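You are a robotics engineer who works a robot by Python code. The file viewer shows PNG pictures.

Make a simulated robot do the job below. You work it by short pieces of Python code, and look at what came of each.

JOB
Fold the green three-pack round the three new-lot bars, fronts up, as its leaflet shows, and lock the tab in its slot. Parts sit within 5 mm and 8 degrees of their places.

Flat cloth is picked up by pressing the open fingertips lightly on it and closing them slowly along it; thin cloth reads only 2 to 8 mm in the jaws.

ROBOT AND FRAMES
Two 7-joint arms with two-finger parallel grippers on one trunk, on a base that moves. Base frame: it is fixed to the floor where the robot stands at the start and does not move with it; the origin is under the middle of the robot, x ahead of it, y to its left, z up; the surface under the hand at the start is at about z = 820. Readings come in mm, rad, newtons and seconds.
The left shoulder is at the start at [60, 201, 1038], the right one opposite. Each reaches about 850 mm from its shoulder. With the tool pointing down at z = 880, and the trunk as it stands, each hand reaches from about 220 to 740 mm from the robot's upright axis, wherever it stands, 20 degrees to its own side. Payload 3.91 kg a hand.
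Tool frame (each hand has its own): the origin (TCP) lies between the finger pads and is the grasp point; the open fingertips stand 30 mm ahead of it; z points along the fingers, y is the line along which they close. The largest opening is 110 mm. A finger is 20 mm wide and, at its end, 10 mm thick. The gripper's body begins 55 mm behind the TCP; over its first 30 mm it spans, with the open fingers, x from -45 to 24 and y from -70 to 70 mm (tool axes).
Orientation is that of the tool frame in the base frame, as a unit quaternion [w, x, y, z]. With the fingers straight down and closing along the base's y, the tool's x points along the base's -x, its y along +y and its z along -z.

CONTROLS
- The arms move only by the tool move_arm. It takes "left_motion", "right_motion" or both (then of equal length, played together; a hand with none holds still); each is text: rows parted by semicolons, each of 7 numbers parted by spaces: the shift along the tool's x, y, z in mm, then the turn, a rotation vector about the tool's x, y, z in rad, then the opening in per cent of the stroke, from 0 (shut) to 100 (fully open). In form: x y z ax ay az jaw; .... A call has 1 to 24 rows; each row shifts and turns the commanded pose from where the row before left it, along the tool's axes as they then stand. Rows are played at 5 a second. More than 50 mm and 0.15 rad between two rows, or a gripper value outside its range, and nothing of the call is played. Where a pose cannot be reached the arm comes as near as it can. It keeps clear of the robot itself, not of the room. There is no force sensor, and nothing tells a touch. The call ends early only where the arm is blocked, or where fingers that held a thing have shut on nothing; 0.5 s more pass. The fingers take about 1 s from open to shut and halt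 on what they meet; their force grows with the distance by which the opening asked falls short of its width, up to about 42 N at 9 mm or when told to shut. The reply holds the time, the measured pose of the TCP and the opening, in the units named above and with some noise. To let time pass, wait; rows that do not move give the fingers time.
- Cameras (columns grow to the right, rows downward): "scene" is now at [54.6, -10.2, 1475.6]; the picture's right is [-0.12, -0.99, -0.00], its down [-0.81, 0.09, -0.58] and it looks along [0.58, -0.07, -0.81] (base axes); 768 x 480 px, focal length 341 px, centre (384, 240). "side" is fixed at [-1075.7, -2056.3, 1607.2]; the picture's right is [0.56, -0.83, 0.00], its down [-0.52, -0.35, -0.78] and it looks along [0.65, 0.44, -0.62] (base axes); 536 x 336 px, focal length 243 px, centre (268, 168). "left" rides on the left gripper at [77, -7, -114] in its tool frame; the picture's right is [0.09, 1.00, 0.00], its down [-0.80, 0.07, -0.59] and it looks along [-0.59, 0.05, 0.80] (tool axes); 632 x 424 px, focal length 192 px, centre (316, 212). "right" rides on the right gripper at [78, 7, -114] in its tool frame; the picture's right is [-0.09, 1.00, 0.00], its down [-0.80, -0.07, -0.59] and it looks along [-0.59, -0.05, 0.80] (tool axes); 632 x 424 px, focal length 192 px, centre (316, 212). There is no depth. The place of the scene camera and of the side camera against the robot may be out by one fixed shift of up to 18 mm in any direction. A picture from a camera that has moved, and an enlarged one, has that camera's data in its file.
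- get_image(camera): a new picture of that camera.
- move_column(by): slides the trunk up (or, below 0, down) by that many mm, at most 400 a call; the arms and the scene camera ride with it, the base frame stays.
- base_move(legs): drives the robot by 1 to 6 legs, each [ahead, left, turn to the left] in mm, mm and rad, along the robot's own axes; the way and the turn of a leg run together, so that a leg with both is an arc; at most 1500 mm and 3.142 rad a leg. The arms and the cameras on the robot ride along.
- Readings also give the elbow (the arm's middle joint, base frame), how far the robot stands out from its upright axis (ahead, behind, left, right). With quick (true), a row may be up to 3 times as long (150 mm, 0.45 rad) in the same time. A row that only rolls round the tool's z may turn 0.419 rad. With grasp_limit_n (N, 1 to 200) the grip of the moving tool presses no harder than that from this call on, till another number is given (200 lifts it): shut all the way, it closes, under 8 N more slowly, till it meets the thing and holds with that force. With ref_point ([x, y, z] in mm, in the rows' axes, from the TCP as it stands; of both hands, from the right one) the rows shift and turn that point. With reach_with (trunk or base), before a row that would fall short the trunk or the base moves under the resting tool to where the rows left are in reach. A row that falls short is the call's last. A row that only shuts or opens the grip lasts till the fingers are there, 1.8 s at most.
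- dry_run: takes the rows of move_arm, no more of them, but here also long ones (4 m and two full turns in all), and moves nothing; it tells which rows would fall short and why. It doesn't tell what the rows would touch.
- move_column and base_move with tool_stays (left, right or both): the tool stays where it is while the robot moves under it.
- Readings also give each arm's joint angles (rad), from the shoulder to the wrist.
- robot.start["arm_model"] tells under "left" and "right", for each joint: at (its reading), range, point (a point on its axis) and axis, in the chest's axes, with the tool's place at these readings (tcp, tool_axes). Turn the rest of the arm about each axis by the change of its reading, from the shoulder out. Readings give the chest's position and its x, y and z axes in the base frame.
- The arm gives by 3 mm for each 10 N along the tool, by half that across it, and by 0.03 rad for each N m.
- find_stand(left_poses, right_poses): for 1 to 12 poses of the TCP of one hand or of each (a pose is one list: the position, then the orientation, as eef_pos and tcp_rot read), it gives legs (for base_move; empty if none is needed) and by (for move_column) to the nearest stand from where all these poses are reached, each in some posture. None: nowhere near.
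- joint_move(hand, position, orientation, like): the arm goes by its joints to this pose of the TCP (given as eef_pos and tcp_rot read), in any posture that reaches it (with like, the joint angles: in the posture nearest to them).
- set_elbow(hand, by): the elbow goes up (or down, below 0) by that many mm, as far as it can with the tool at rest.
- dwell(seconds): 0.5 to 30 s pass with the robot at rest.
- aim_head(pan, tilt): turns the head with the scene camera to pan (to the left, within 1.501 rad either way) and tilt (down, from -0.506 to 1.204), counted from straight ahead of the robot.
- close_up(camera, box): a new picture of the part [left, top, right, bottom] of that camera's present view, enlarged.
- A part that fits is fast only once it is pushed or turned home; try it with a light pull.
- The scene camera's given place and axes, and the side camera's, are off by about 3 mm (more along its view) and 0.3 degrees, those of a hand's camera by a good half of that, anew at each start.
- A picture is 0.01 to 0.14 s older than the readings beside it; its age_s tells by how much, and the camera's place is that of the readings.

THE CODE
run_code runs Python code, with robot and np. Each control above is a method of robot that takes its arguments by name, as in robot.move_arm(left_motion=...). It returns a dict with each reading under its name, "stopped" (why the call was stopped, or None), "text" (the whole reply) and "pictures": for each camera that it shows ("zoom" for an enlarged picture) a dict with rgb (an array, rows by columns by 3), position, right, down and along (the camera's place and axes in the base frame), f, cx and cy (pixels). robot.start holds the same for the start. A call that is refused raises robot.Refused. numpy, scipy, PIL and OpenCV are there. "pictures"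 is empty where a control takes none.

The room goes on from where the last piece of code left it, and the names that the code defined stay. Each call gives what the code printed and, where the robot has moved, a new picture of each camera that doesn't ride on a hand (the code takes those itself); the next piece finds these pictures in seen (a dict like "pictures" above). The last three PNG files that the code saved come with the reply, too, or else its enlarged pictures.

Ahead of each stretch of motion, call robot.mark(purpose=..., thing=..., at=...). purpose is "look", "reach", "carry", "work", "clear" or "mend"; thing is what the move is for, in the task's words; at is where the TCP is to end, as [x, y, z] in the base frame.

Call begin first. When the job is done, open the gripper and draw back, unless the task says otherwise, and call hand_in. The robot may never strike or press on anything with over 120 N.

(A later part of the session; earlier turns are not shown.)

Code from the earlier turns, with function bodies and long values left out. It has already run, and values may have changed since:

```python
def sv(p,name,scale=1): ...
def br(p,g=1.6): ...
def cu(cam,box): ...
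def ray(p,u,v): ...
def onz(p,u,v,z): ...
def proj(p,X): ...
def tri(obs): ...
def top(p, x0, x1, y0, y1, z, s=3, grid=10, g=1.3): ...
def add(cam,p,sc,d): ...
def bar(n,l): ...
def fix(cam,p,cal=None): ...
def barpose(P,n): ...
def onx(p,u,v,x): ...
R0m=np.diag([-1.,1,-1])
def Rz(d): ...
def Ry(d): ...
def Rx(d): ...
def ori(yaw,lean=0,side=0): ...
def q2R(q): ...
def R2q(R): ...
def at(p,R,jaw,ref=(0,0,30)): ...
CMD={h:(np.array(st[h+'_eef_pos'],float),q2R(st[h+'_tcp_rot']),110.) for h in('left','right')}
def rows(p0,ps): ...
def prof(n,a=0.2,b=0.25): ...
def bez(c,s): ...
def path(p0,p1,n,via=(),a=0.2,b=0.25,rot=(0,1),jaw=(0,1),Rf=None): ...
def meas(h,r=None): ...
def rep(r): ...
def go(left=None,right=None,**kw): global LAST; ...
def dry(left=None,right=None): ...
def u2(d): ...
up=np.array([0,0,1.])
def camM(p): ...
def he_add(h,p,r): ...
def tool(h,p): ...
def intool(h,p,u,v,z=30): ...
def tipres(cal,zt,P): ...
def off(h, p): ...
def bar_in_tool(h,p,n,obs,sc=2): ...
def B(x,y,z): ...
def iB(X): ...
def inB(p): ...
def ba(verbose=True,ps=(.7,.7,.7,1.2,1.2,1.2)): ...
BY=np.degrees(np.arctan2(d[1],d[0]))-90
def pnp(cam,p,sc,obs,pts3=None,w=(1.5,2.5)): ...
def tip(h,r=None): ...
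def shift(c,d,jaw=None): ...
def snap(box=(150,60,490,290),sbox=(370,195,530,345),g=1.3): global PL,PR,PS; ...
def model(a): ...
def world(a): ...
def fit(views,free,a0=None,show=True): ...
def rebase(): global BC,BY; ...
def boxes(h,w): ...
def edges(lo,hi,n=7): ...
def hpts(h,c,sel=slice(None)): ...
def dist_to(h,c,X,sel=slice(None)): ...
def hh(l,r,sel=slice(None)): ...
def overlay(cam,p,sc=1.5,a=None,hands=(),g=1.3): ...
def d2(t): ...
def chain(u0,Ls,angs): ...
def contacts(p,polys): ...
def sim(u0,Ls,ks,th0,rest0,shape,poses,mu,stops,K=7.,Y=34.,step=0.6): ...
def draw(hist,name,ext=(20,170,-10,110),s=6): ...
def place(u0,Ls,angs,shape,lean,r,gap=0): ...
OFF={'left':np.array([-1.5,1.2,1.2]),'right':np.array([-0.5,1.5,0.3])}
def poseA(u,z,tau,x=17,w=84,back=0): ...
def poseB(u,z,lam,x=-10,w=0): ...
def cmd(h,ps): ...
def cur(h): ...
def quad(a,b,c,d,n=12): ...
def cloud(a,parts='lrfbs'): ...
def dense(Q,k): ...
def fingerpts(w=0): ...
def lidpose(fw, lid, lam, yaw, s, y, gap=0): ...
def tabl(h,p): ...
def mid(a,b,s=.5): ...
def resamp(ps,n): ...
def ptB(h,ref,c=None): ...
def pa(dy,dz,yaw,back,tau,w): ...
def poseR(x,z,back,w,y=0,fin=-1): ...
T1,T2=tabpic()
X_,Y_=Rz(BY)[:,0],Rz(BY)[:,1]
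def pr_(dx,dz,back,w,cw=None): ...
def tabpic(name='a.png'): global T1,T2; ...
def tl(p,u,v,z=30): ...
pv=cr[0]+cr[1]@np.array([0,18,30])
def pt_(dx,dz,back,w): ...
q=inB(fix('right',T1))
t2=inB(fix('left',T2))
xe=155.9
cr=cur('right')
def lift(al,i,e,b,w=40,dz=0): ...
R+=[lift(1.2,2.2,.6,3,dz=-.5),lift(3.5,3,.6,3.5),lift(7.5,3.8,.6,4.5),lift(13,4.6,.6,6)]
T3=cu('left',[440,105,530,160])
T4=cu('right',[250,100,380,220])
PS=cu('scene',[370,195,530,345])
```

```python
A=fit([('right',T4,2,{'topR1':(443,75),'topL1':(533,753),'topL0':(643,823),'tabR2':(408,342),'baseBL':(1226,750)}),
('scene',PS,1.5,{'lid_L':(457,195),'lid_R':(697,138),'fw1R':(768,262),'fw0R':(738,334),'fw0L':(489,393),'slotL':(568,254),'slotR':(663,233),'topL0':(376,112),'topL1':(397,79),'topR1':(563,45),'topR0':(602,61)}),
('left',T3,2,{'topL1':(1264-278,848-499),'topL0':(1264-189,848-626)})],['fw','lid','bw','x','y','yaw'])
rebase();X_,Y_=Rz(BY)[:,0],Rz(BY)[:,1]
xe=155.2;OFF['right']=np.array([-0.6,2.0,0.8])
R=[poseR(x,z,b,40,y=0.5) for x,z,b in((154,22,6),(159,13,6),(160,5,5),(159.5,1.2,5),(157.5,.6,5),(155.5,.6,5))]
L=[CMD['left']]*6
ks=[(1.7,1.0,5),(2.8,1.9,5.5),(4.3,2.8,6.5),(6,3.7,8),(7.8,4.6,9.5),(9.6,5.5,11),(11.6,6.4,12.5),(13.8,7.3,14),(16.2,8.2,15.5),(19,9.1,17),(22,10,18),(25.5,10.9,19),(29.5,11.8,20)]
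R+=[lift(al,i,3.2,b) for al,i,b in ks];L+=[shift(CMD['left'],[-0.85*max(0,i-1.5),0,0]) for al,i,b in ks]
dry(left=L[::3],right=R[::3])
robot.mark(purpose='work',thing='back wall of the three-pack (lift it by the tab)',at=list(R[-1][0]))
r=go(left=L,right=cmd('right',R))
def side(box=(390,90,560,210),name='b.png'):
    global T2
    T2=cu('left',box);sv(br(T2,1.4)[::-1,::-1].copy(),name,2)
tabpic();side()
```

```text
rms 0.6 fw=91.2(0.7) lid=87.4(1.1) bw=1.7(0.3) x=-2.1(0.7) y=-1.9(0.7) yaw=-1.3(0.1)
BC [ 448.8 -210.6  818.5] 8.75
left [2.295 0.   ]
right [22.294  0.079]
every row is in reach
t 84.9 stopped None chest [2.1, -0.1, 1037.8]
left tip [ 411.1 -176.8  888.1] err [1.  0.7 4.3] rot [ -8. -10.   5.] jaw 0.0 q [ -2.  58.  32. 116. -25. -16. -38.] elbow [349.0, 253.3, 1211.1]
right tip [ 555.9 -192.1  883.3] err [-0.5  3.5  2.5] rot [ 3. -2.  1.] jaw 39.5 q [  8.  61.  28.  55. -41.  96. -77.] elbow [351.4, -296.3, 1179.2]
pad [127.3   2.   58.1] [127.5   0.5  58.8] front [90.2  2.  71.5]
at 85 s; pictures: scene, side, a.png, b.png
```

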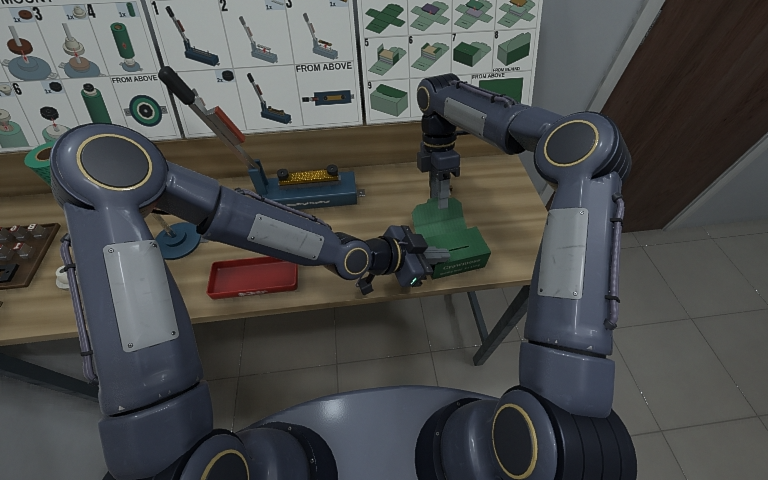

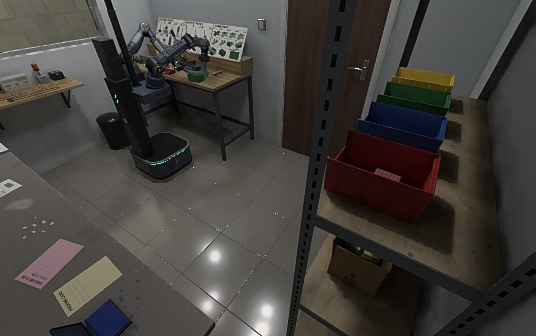

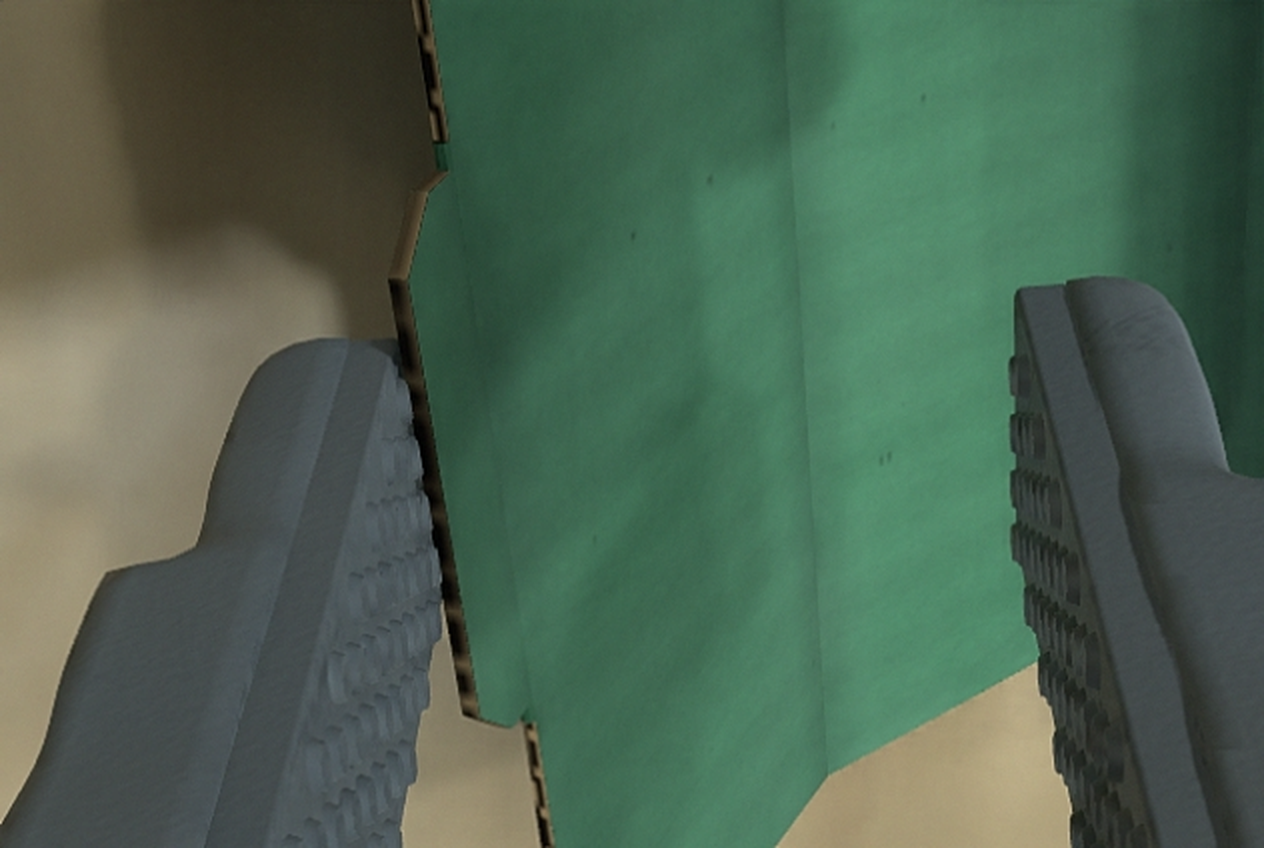

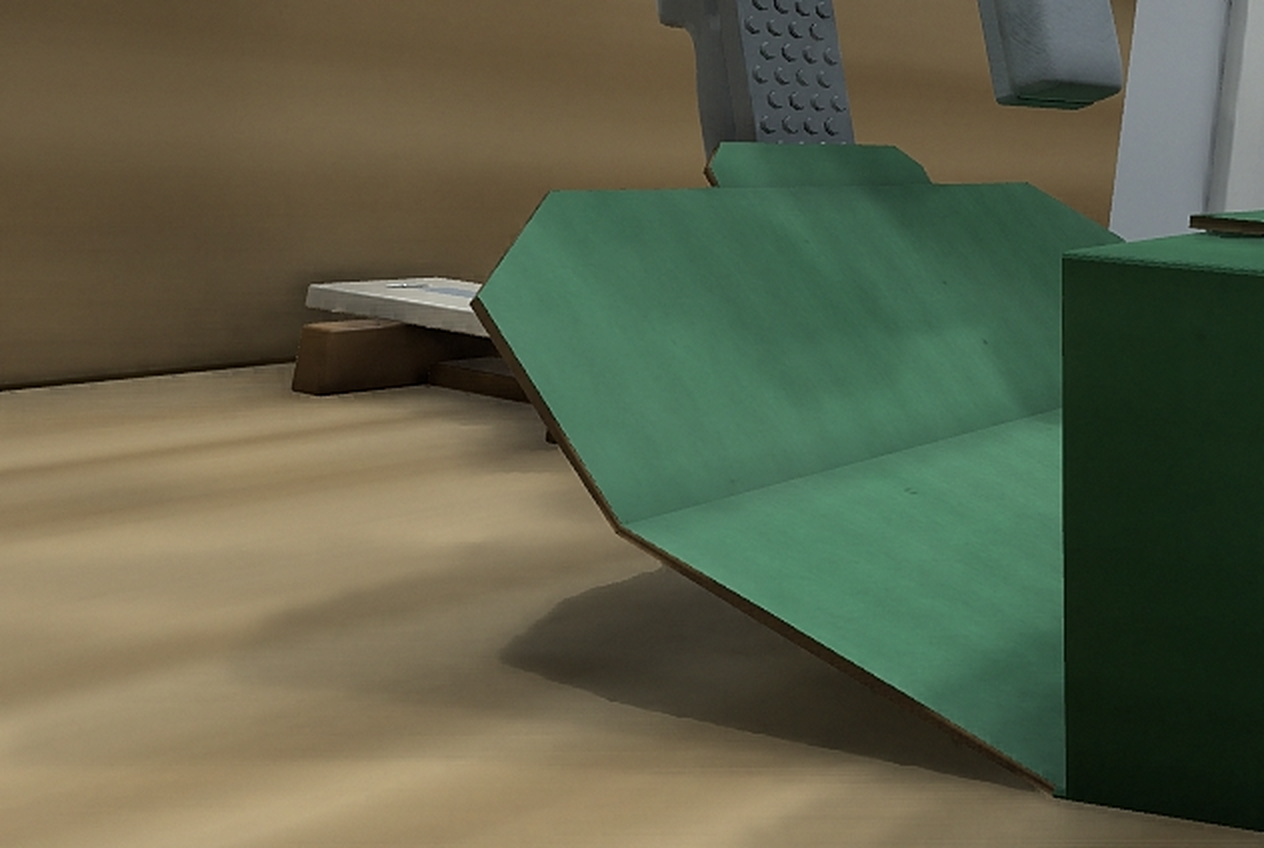

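```python
PS=cu('scene',[370,195,530,345]);sv(br(PS,1.3),'c.png',1.5)
def fl(u,v): return (1264-u,848-v)
A.update(bw=18,top=25,x=-8)
A=fit([('left',T2,2,{'topL1':fl(551,191),'topL0':fl(473,302),'bw1L':fl(620,528),'topR1':fl(1027,183),'tabL2':fl(720,143),'tabR2':fl(893,146),'baseBL':fl(1066,796),'lid_L':fl(1191,221)}),
('right',T1,2,{'tabR2':(398,280),'tabL2':(471,714),'bw1L':(829,774)})],['bw','top','tab','x','y','yaw','lid'])
T3=cu('left',[440,160,500,200]);sv(br(T3,1.4)[::-1,::-1].copy(),'a.png',2)
Z4=cu('side',[190,62,220,86]);sv(br(Z4,1.8),'b.png',2.4)
```

```text
rms 0.94 bw=19.8(0.4) top=23.1(0.7) tab=6.6(2.9) x=-8.2(0.9) y=2.0(0.9) yaw=-0.2(0.2) lid=88.1(0.3)
at 85 s; pictures: c.png, a.png, b.png
```

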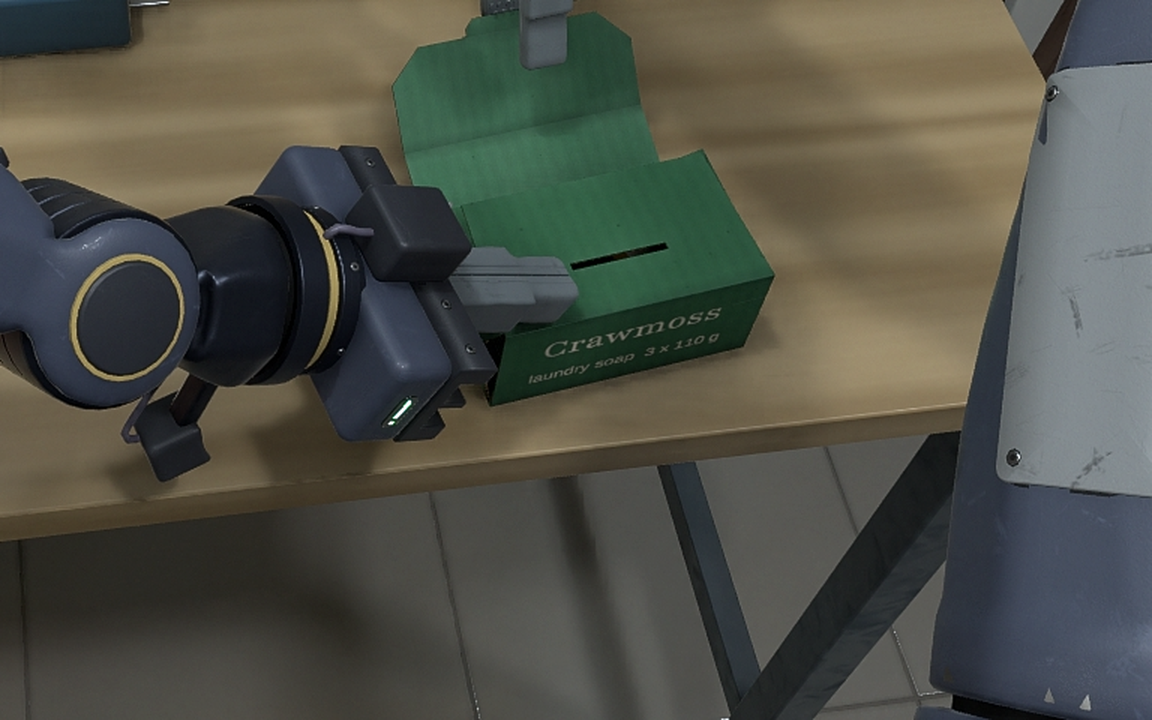

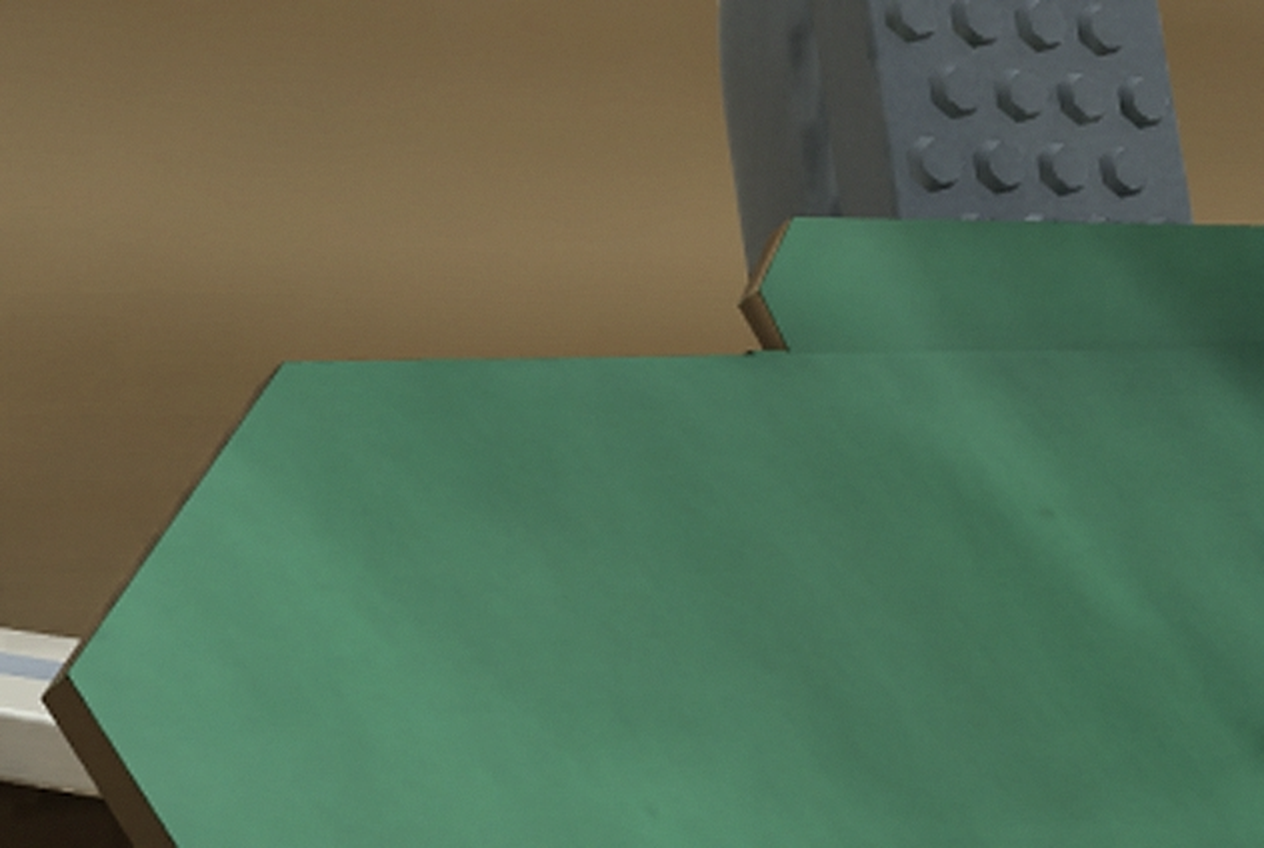

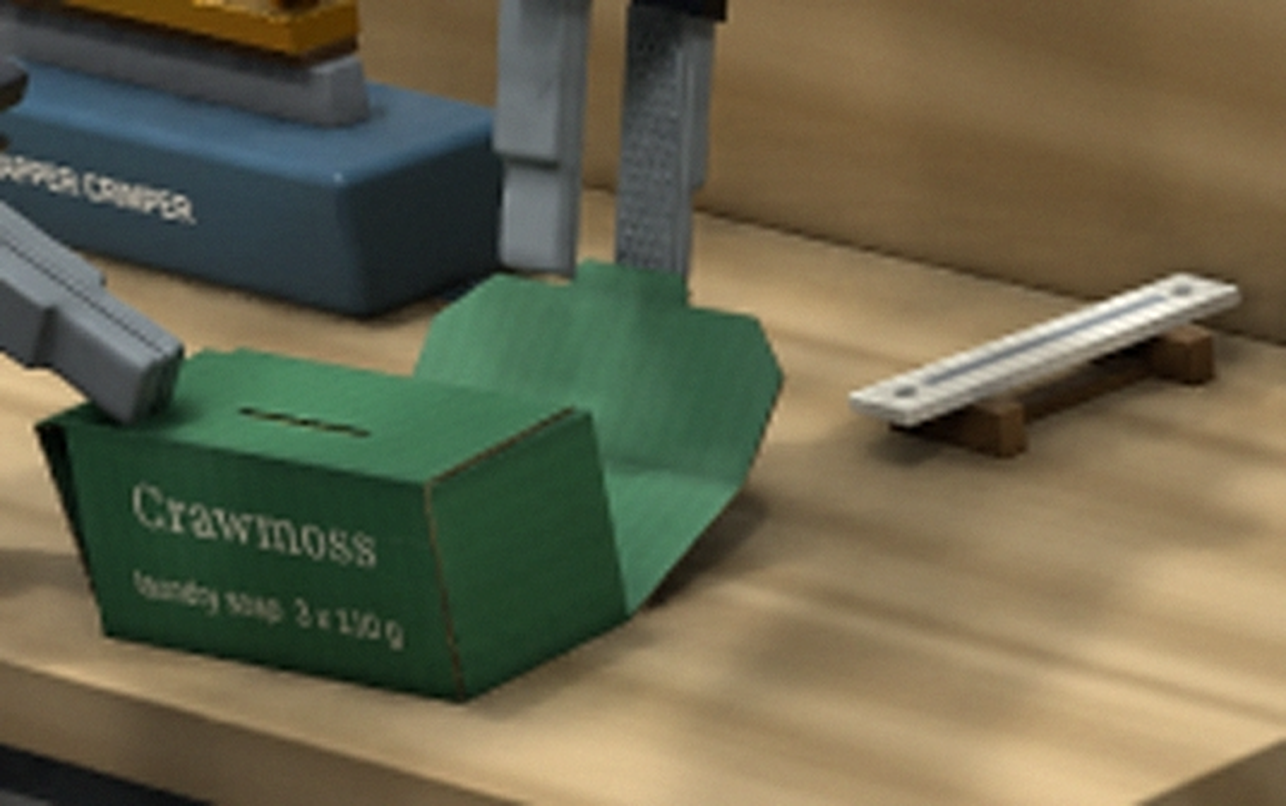

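```python
A=fit([('left',T2,2,{'topL1':fl(551,191),'topL0':fl(473,302),'bw1L':fl(620,528),'topR1':fl(1027,183),'tabL2':fl(720,143),'tabR2':fl(893,146),'baseBL':fl(1066,796),'lid_L':fl(1191,221)}),
('right',T1,2,{'tabR2':(398,280),'tabL2':(471,714),'bw1L':(829,774)}),
('scene',PS,1.5,{'lid_L':(461,206),'lid_R':(703,149),'fw1R':(774,275),'fw0R':(744,347),'fw0L':(493,406),'slotL':(572,266),'slotR':(667,245),'topL0':(392,88),'topL1':(417,49),'topR1':(594,12),'topR0':(632,37)})],['bw','top','tab','x','y','yaw','lid','fw'])
rebase();X_,Y_=Rz(BY)[:,0],Rz(BY)[:,1]
m=model(A);tipnow=(m['tabL2']+m['tabR2'])/2;print(tipnow,ptB('right',(0,-19.75,30)))
m=model(dict(A,bw=45,top=19,tab=6));tipnew=(m['tabL2']+m['tabR2'])/2;d=tipnew-tipnow;print(d)
cr=CMD['right'];dd=d-(40-10)/2*np.array([-np.cos(np.radians(20)),0,np.sin(np.radians(20))])+0.5*np.array([.34,0,.94]);print(dd)
R=[shift(cr,dd*s,10) for s in [0,0,0.02,0.07,0.16,0.28,0.42,0.58,0.75,0.9,1]]
robot.mark(purpose='reach',thing='tab of the three-pack (take it between the pads)',at=list(R[-1][0]))
r=go(right=R)
tabpic();side((380,130,540,240))
```

```text
rms 0.85 bw=19.9(0.4) top=23.2(0.7) tab=6.8(2.9) x=-7.6(0.8) y=1.8(0.8) yaw=-0.2(0.1) lid=88.1(0.4) fw=90.9(0.4)
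BC [ 441.  -210.   818.5] 8.6
[134.84677919   0.          61.0155308 ] [134.9251816    0.6082903   58.06796399]
[-30.77718017   0.          33.75357742]
[-16.51179086   0.          29.09327527]
t 89.2 stopped None chest [1.9, 0.5, 1037.9]
left tip [ 410.5 -176.5  888.1] err [0.5 1.1 4.3] rot [-10. -11.   1.] jaw 0.0 q [ -2.  58.  32. 116. -25. -16. -38.] elbow [345.9, 255.2, 1210.6]
right tip [ 541.2 -196.7  911.7] err [1.2 1.3 1.9] rot [4. 2. 0.] jaw 10.0 q [  9.  56.  30.  59. -41.  97. -75.] elbow [334.8, -306.2, 1202.1]
pad [105.8  -1.8  91.5] [104.8  -1.5  91.1] front [96.4 -1.8 94.9]
at 89 s; pictures: scene, side, a.png, b.png
```

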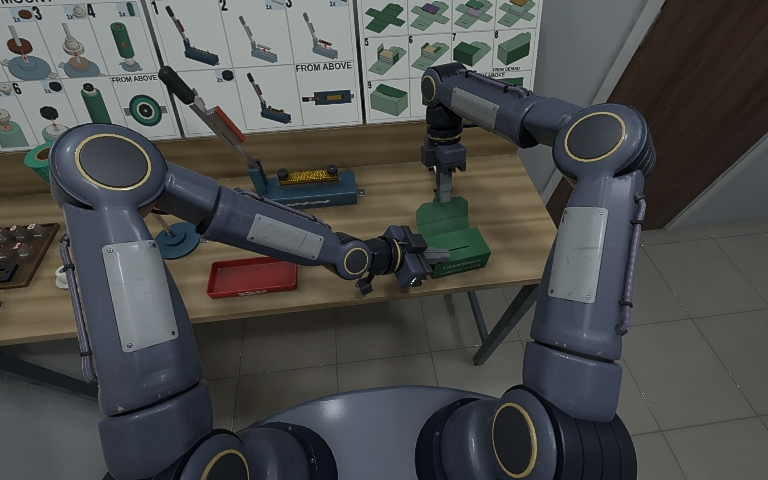

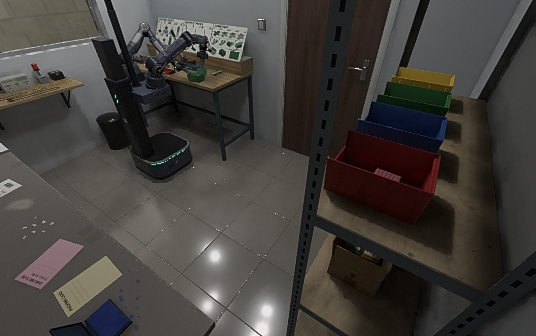

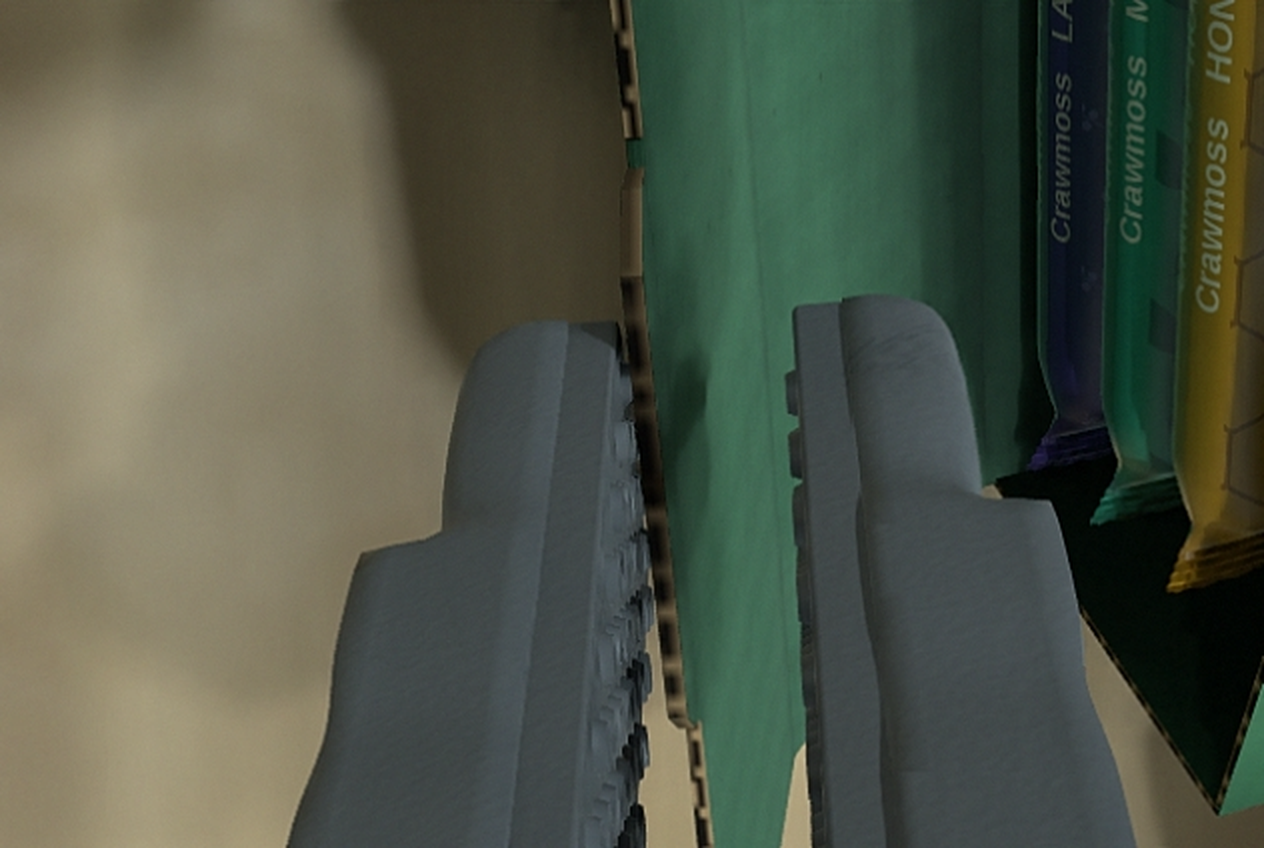

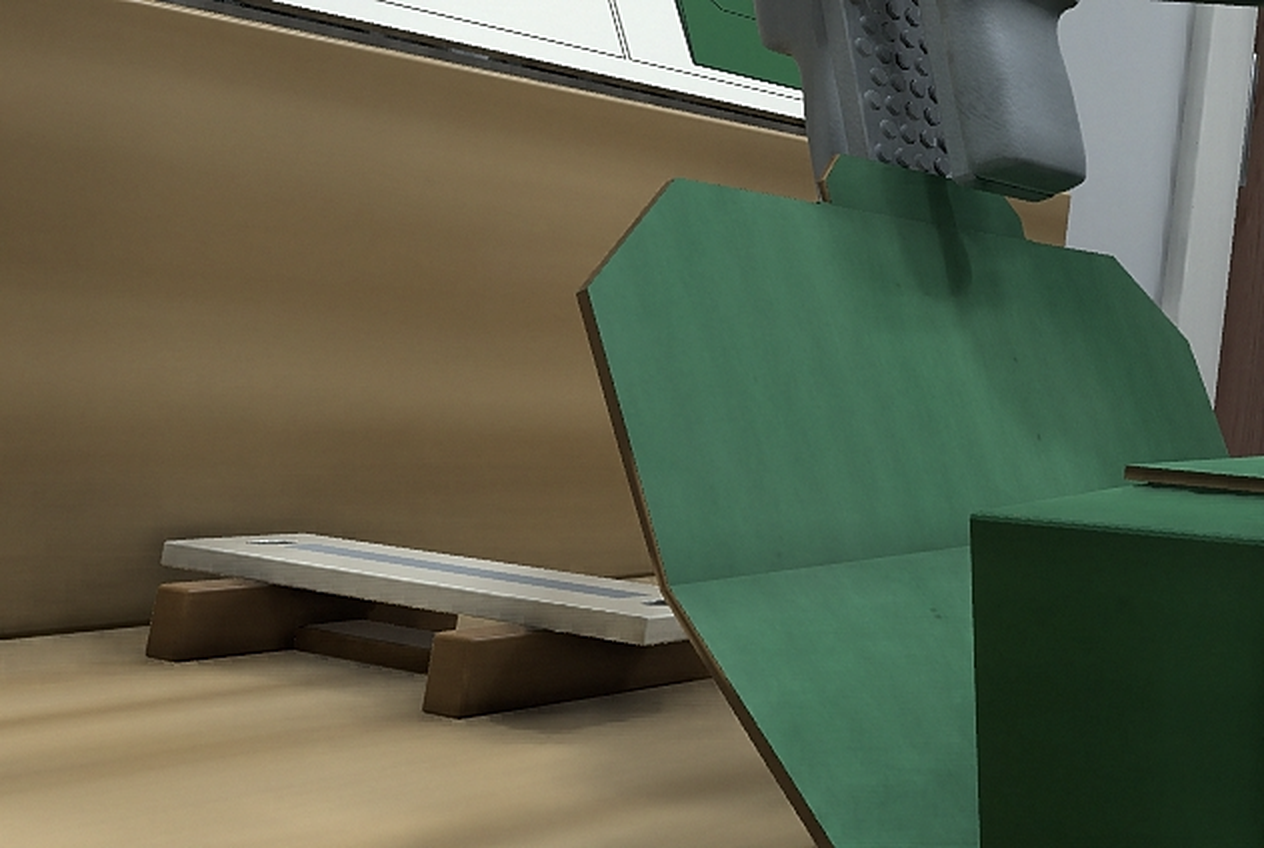

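```python
for z in(24,25,26,27): print(z,tl(T1,632,277,z),tl(T1,677,717,z))
cr=CMD['right']
r=go(right=[shift(cr,[0,0,0],0)],grasp_limit_n=22)
tabpic();side((380,130,540,240))
```

```text
24 [15.16 -4.03 24.  ] [-18.2   -4.36  24.  ]
25 [14.73 -4.11 25.  ] [-18.88  -4.43  25.  ]
26 [14.3  -4.18 26.  ] [-19.55  -4.51  26.  ]
27 [13.87 -4.25 27.  ] [-20.22  -4.58  27.  ]
t 90.4 stopped None chest [2.0, 0.6, 1037.9]
left tip [ 410.5 -176.5  888.1] err [0.5 1.1 4.3] rot [-10. -11.   1.] jaw 0.0 q [ -2.  58.  32. 116. -25. -16. -38.] elbow [345.9, 255.2, 1210.6]
right tip [ 541.6 -196.7  911.6] err [1.6 1.2 1.8] rot [ 3.  2. -5.] jaw 0.3 q [  9.  56.  30.  59. -41.  97. -75.] elbow [337.7, -304.0, 1198.9]
pad [101.6  -1.9  93.1] [100.6  -1.6  92.7] front [101.3  -1.9  93.2]
at 90 s; pictures: scene, side, a.png, b.png
```

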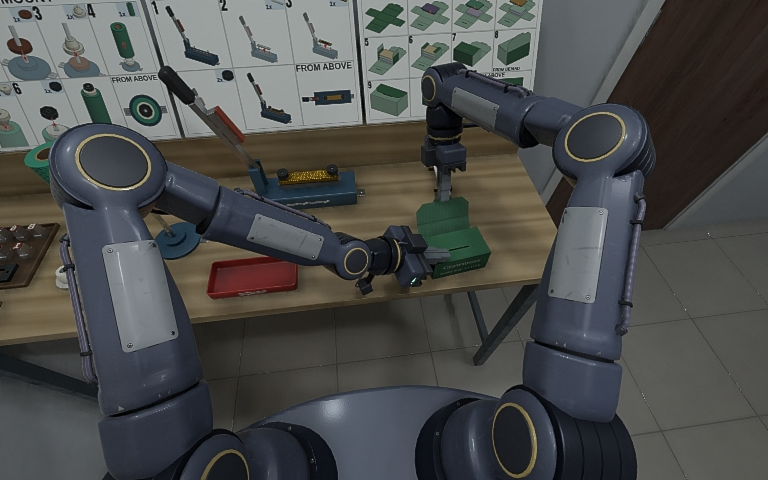

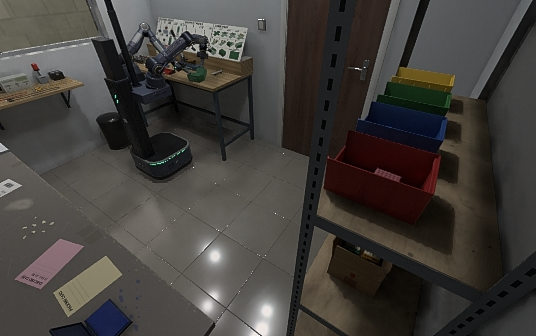

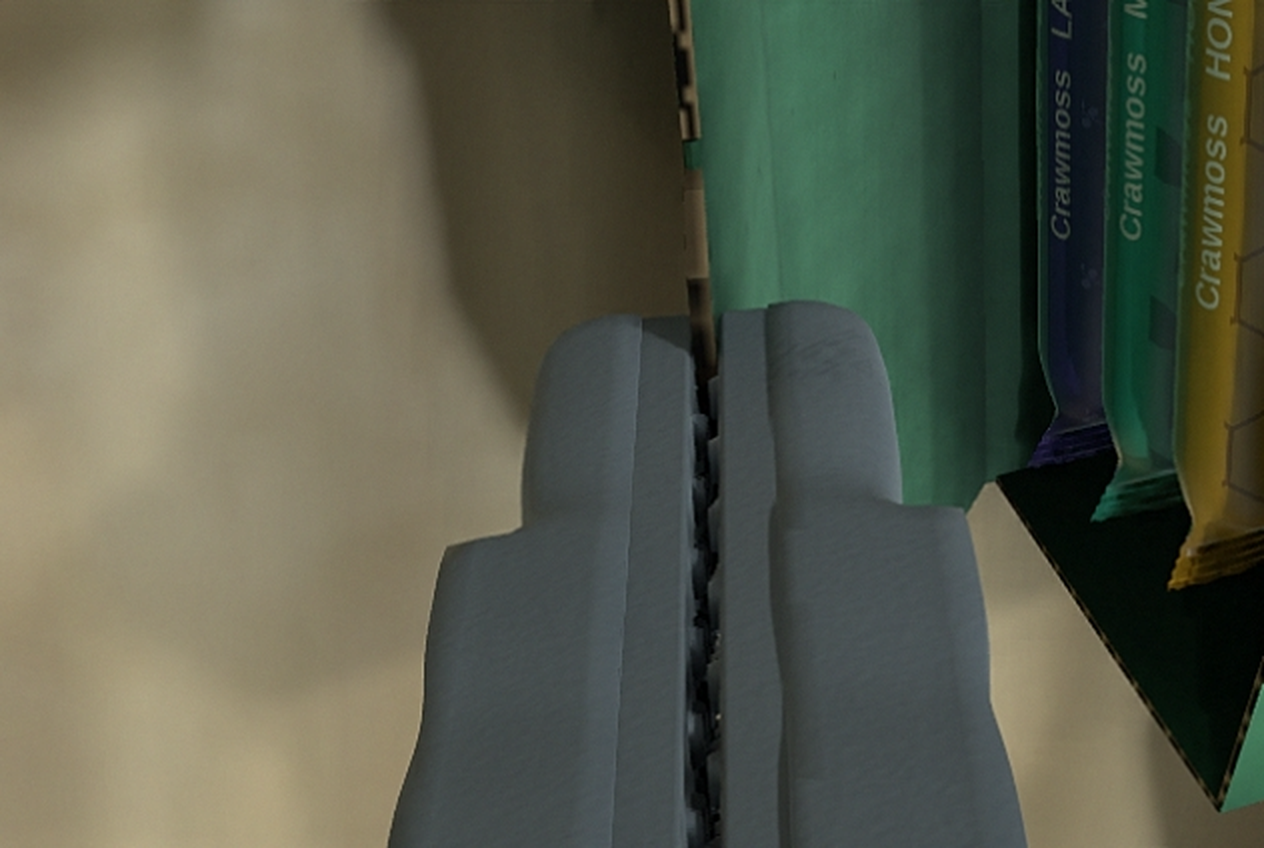

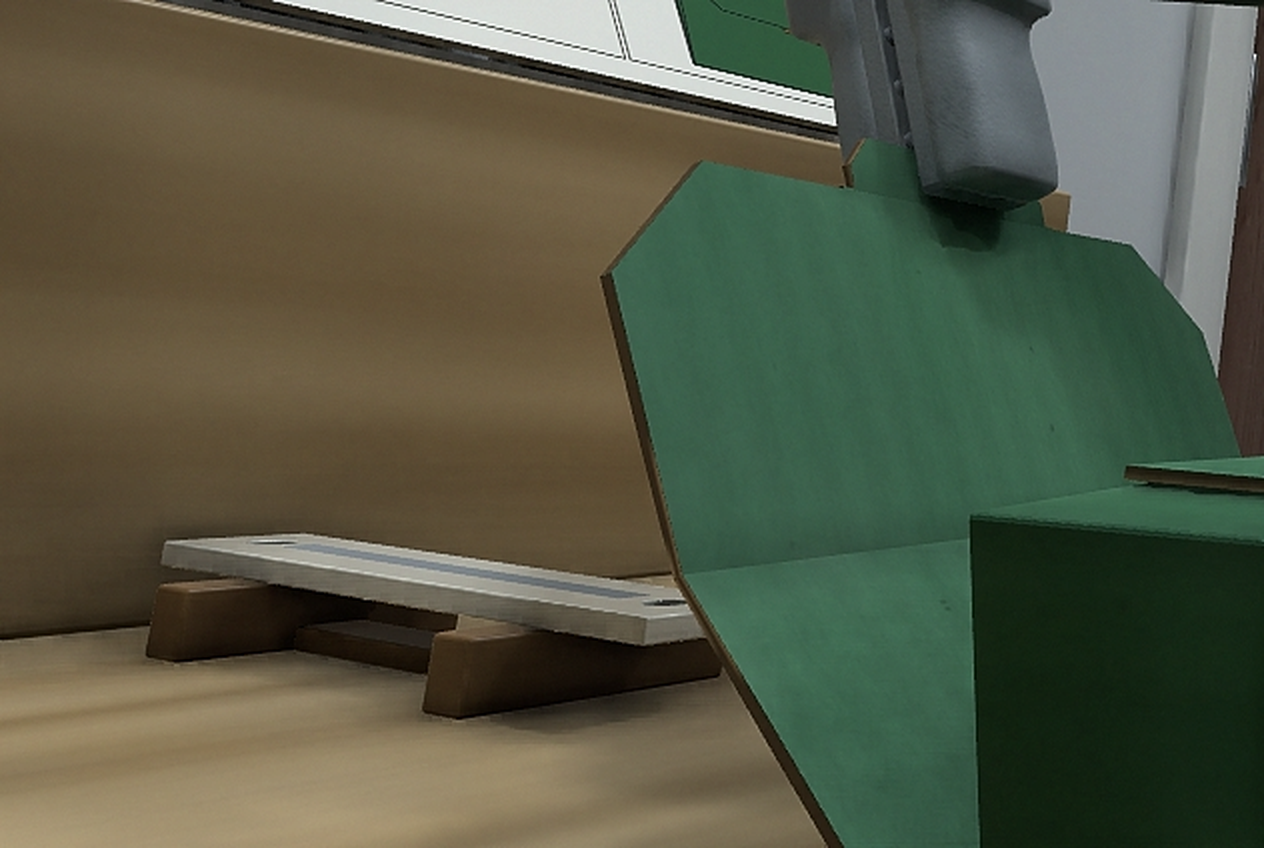

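```python
A.update(bw=46,top=21,tab=3)
A=fit([('left',T2,2,{'topL1':fl(701,161),'topL0':fl(606,275),'bw1L':fl(677,575),'topR1':fl(1131,245),'topR0':fl(1202,332),'tabL2':fl(863,139),'lid_L':fl(1126,472),'wallL_B':fl(971,516)})],['bw','top','x','y'])
m=model(A);H0=(m['tabL0']+m['tabR0'])/2;print(H0,ptB('right',(0,0,33.7)))
A['x']=A['y']=0
cr=CMD['right'];hc=cr[0]+cr[1]@np.array([0,0,33.7])
R=[]
for s in prof(13,.2,.35):
    m=model(dict(A,bw=A['bw']*(1-s)+0.3*s,top=A['top']*(1-s**1.5)+2.0*s**1.5));H=(m['tabL0']+m['tabR0'])/2
    R.append(at(hc+Rz(BY)@(H-H0+np.array([0.8,0,0.5])*s),Rz(BY)@Ry(20-42*s)@Rz(90)@R0m,0,(0,0,33.7)))
print(ptB('right',(0,0,33.7),R[-1]),[round(dist_to('right',p,cloud(A,'lrf'))) for p in R],[round(hh(meas('left'),p)) for p in R])
robot.mark(purpose='work',thing='tab of the three-pack (crease it)',at=list(R[-1][0]))
r=go(right=R)
tabpic();side((430,95,540,170))
```

```text
rms 1.56 bw=48.8(0.4) top=16.4(0.7) x=-1.4(1.2) y=-0.1(1.1)
[97.45989301  0.         89.95380361] [100.21785111  -1.89970081  89.63693952]
[148.10127093  -3.05507211   1.46669205] [68, 70, 75, 79, 85, 86, 74, 59, 44, 33, 27, 23, 22] [111, 112, 107, 103, 99, 97, 93, 87, 80, 72, 66, 62, 60]
t 93.4 stopped None chest [1.4, 0.6, 1038.0]
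left tip [ 409.9 -176.   888.4] err [-0.2  1.5  4.6] rot [ -8. -10.   5.] jaw 0.0 q [ -2.  58.  32. 116. -25. -16. -38.] elbow [345.9, 255.2, 1210.6]
right tip [ 586.8 -189.2  825.7] err [0.2 1.8 2.3] rot [ 5. -2. -2.] jaw 0.3 q [ 17.  47.  25.  95. -67.  34. -50.] elbow [296.4, -348.0, 1234.9]
pad [147.4  -1.2   7.3] [146.   -2.5   7.4] front [147.1  -1.2   7.2]
at 93 s; pictures: scene, side, a.png, b.png
```

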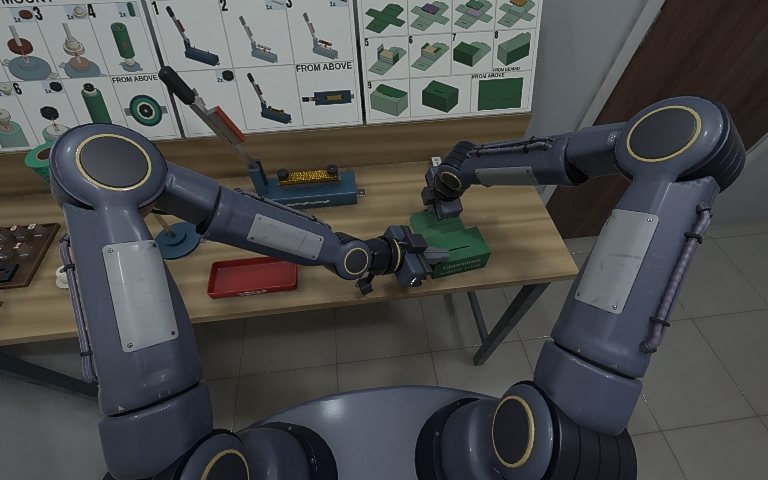

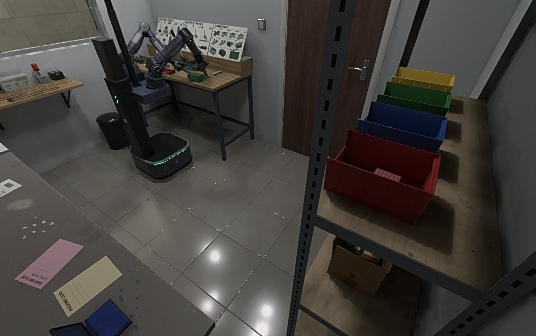

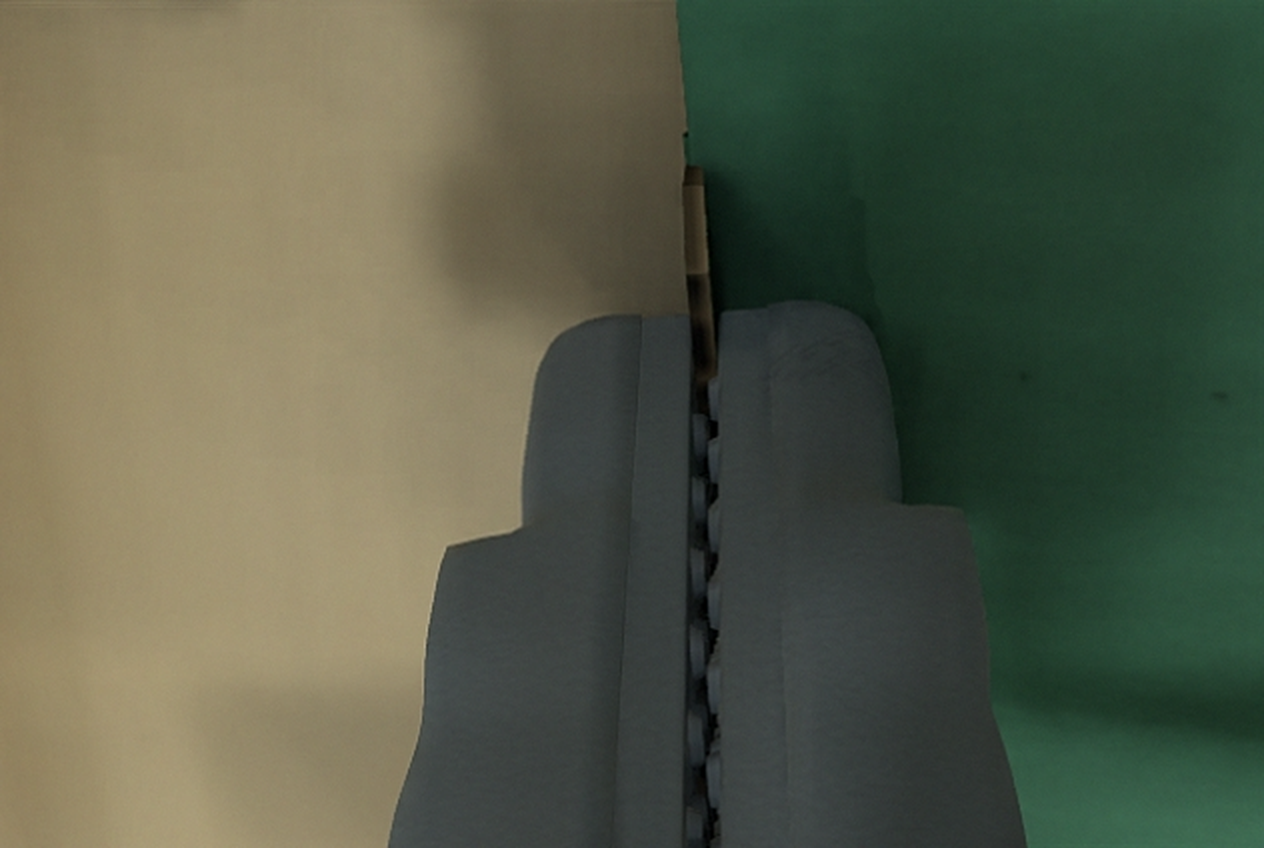

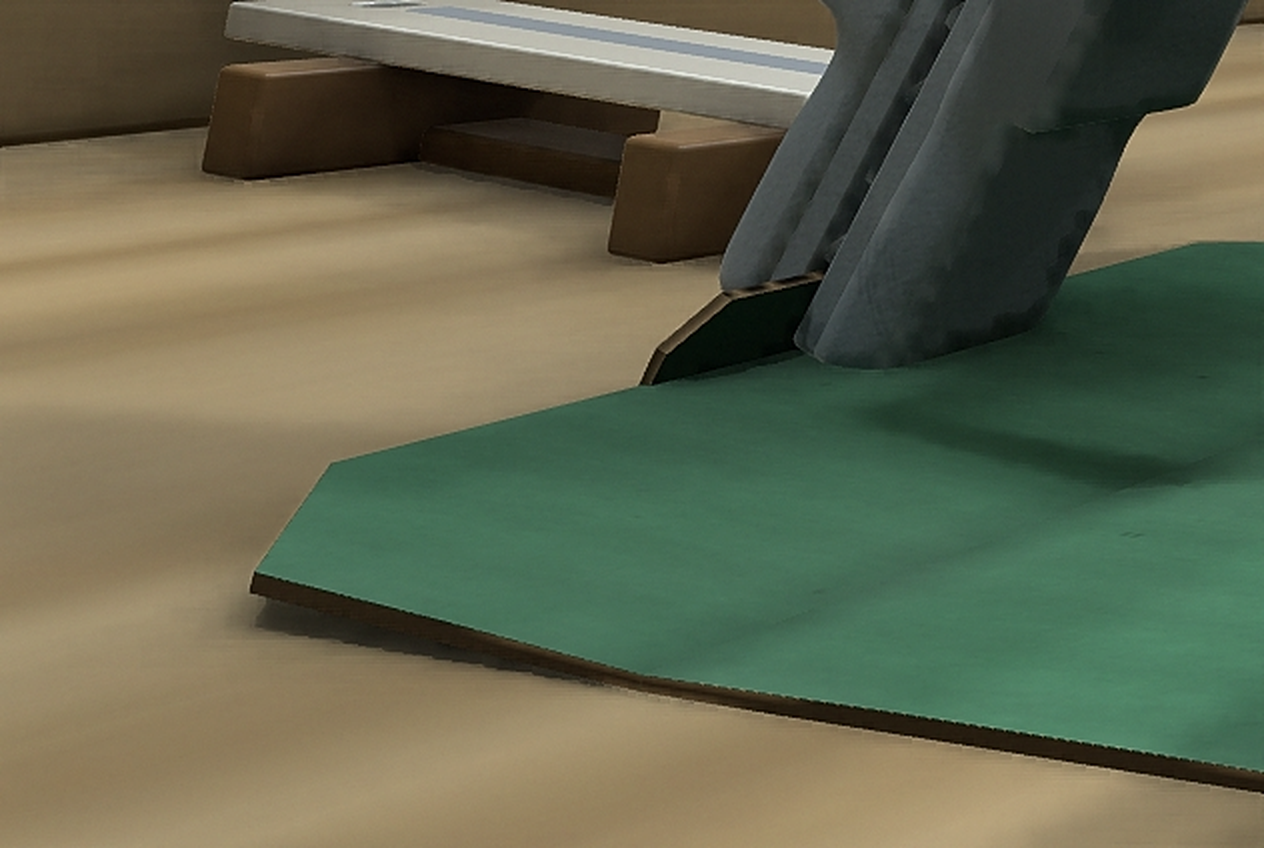

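```python
cr=CMD['right'];pv=cr[0]+cr[1]@np.array([0,7,31])
R=[at(pv-up*dz-X_*dx,Rz(BY)@Ry(b)@Rz(90)@R0m,0,(0,7,31)) for dx,dz,b in((0,.3,-22.2),(0,1.2,-23.5),(.1,2.2,-25.5),(.2,2.9,-27.3),(.3,3,-28))]
r=go(right=R,grasp_limit_n=12)
tabpic();side((430,95,540,170))
```

```text
t 94.6 stopped None chest [1.5, -0.4, 1038.8]
left tip [ 410.  -176.   888.4] err [-0.1  1.5  4.6] rot [ -8. -10.   5.] jaw 0.0 q [ -2.  58.  32. 116. -26. -16. -38.] elbow [345.5, 254.2, 1212.0]
right tip [ 585.9 -188.1  826. ] err [0.1 3.1 5. ] rot [ 3.  0. -3.] jaw 0.2 q [ 14.  44.  19. 101. -78.  25. -38.] elbow [289.1, -340.7, 1246.9]
pad [146.7   0.    7.5] [147.1  -0.7   5.6] front [146.5   0.    7.5]
at 95 s; pictures: scene, side, a.png, b.png
```

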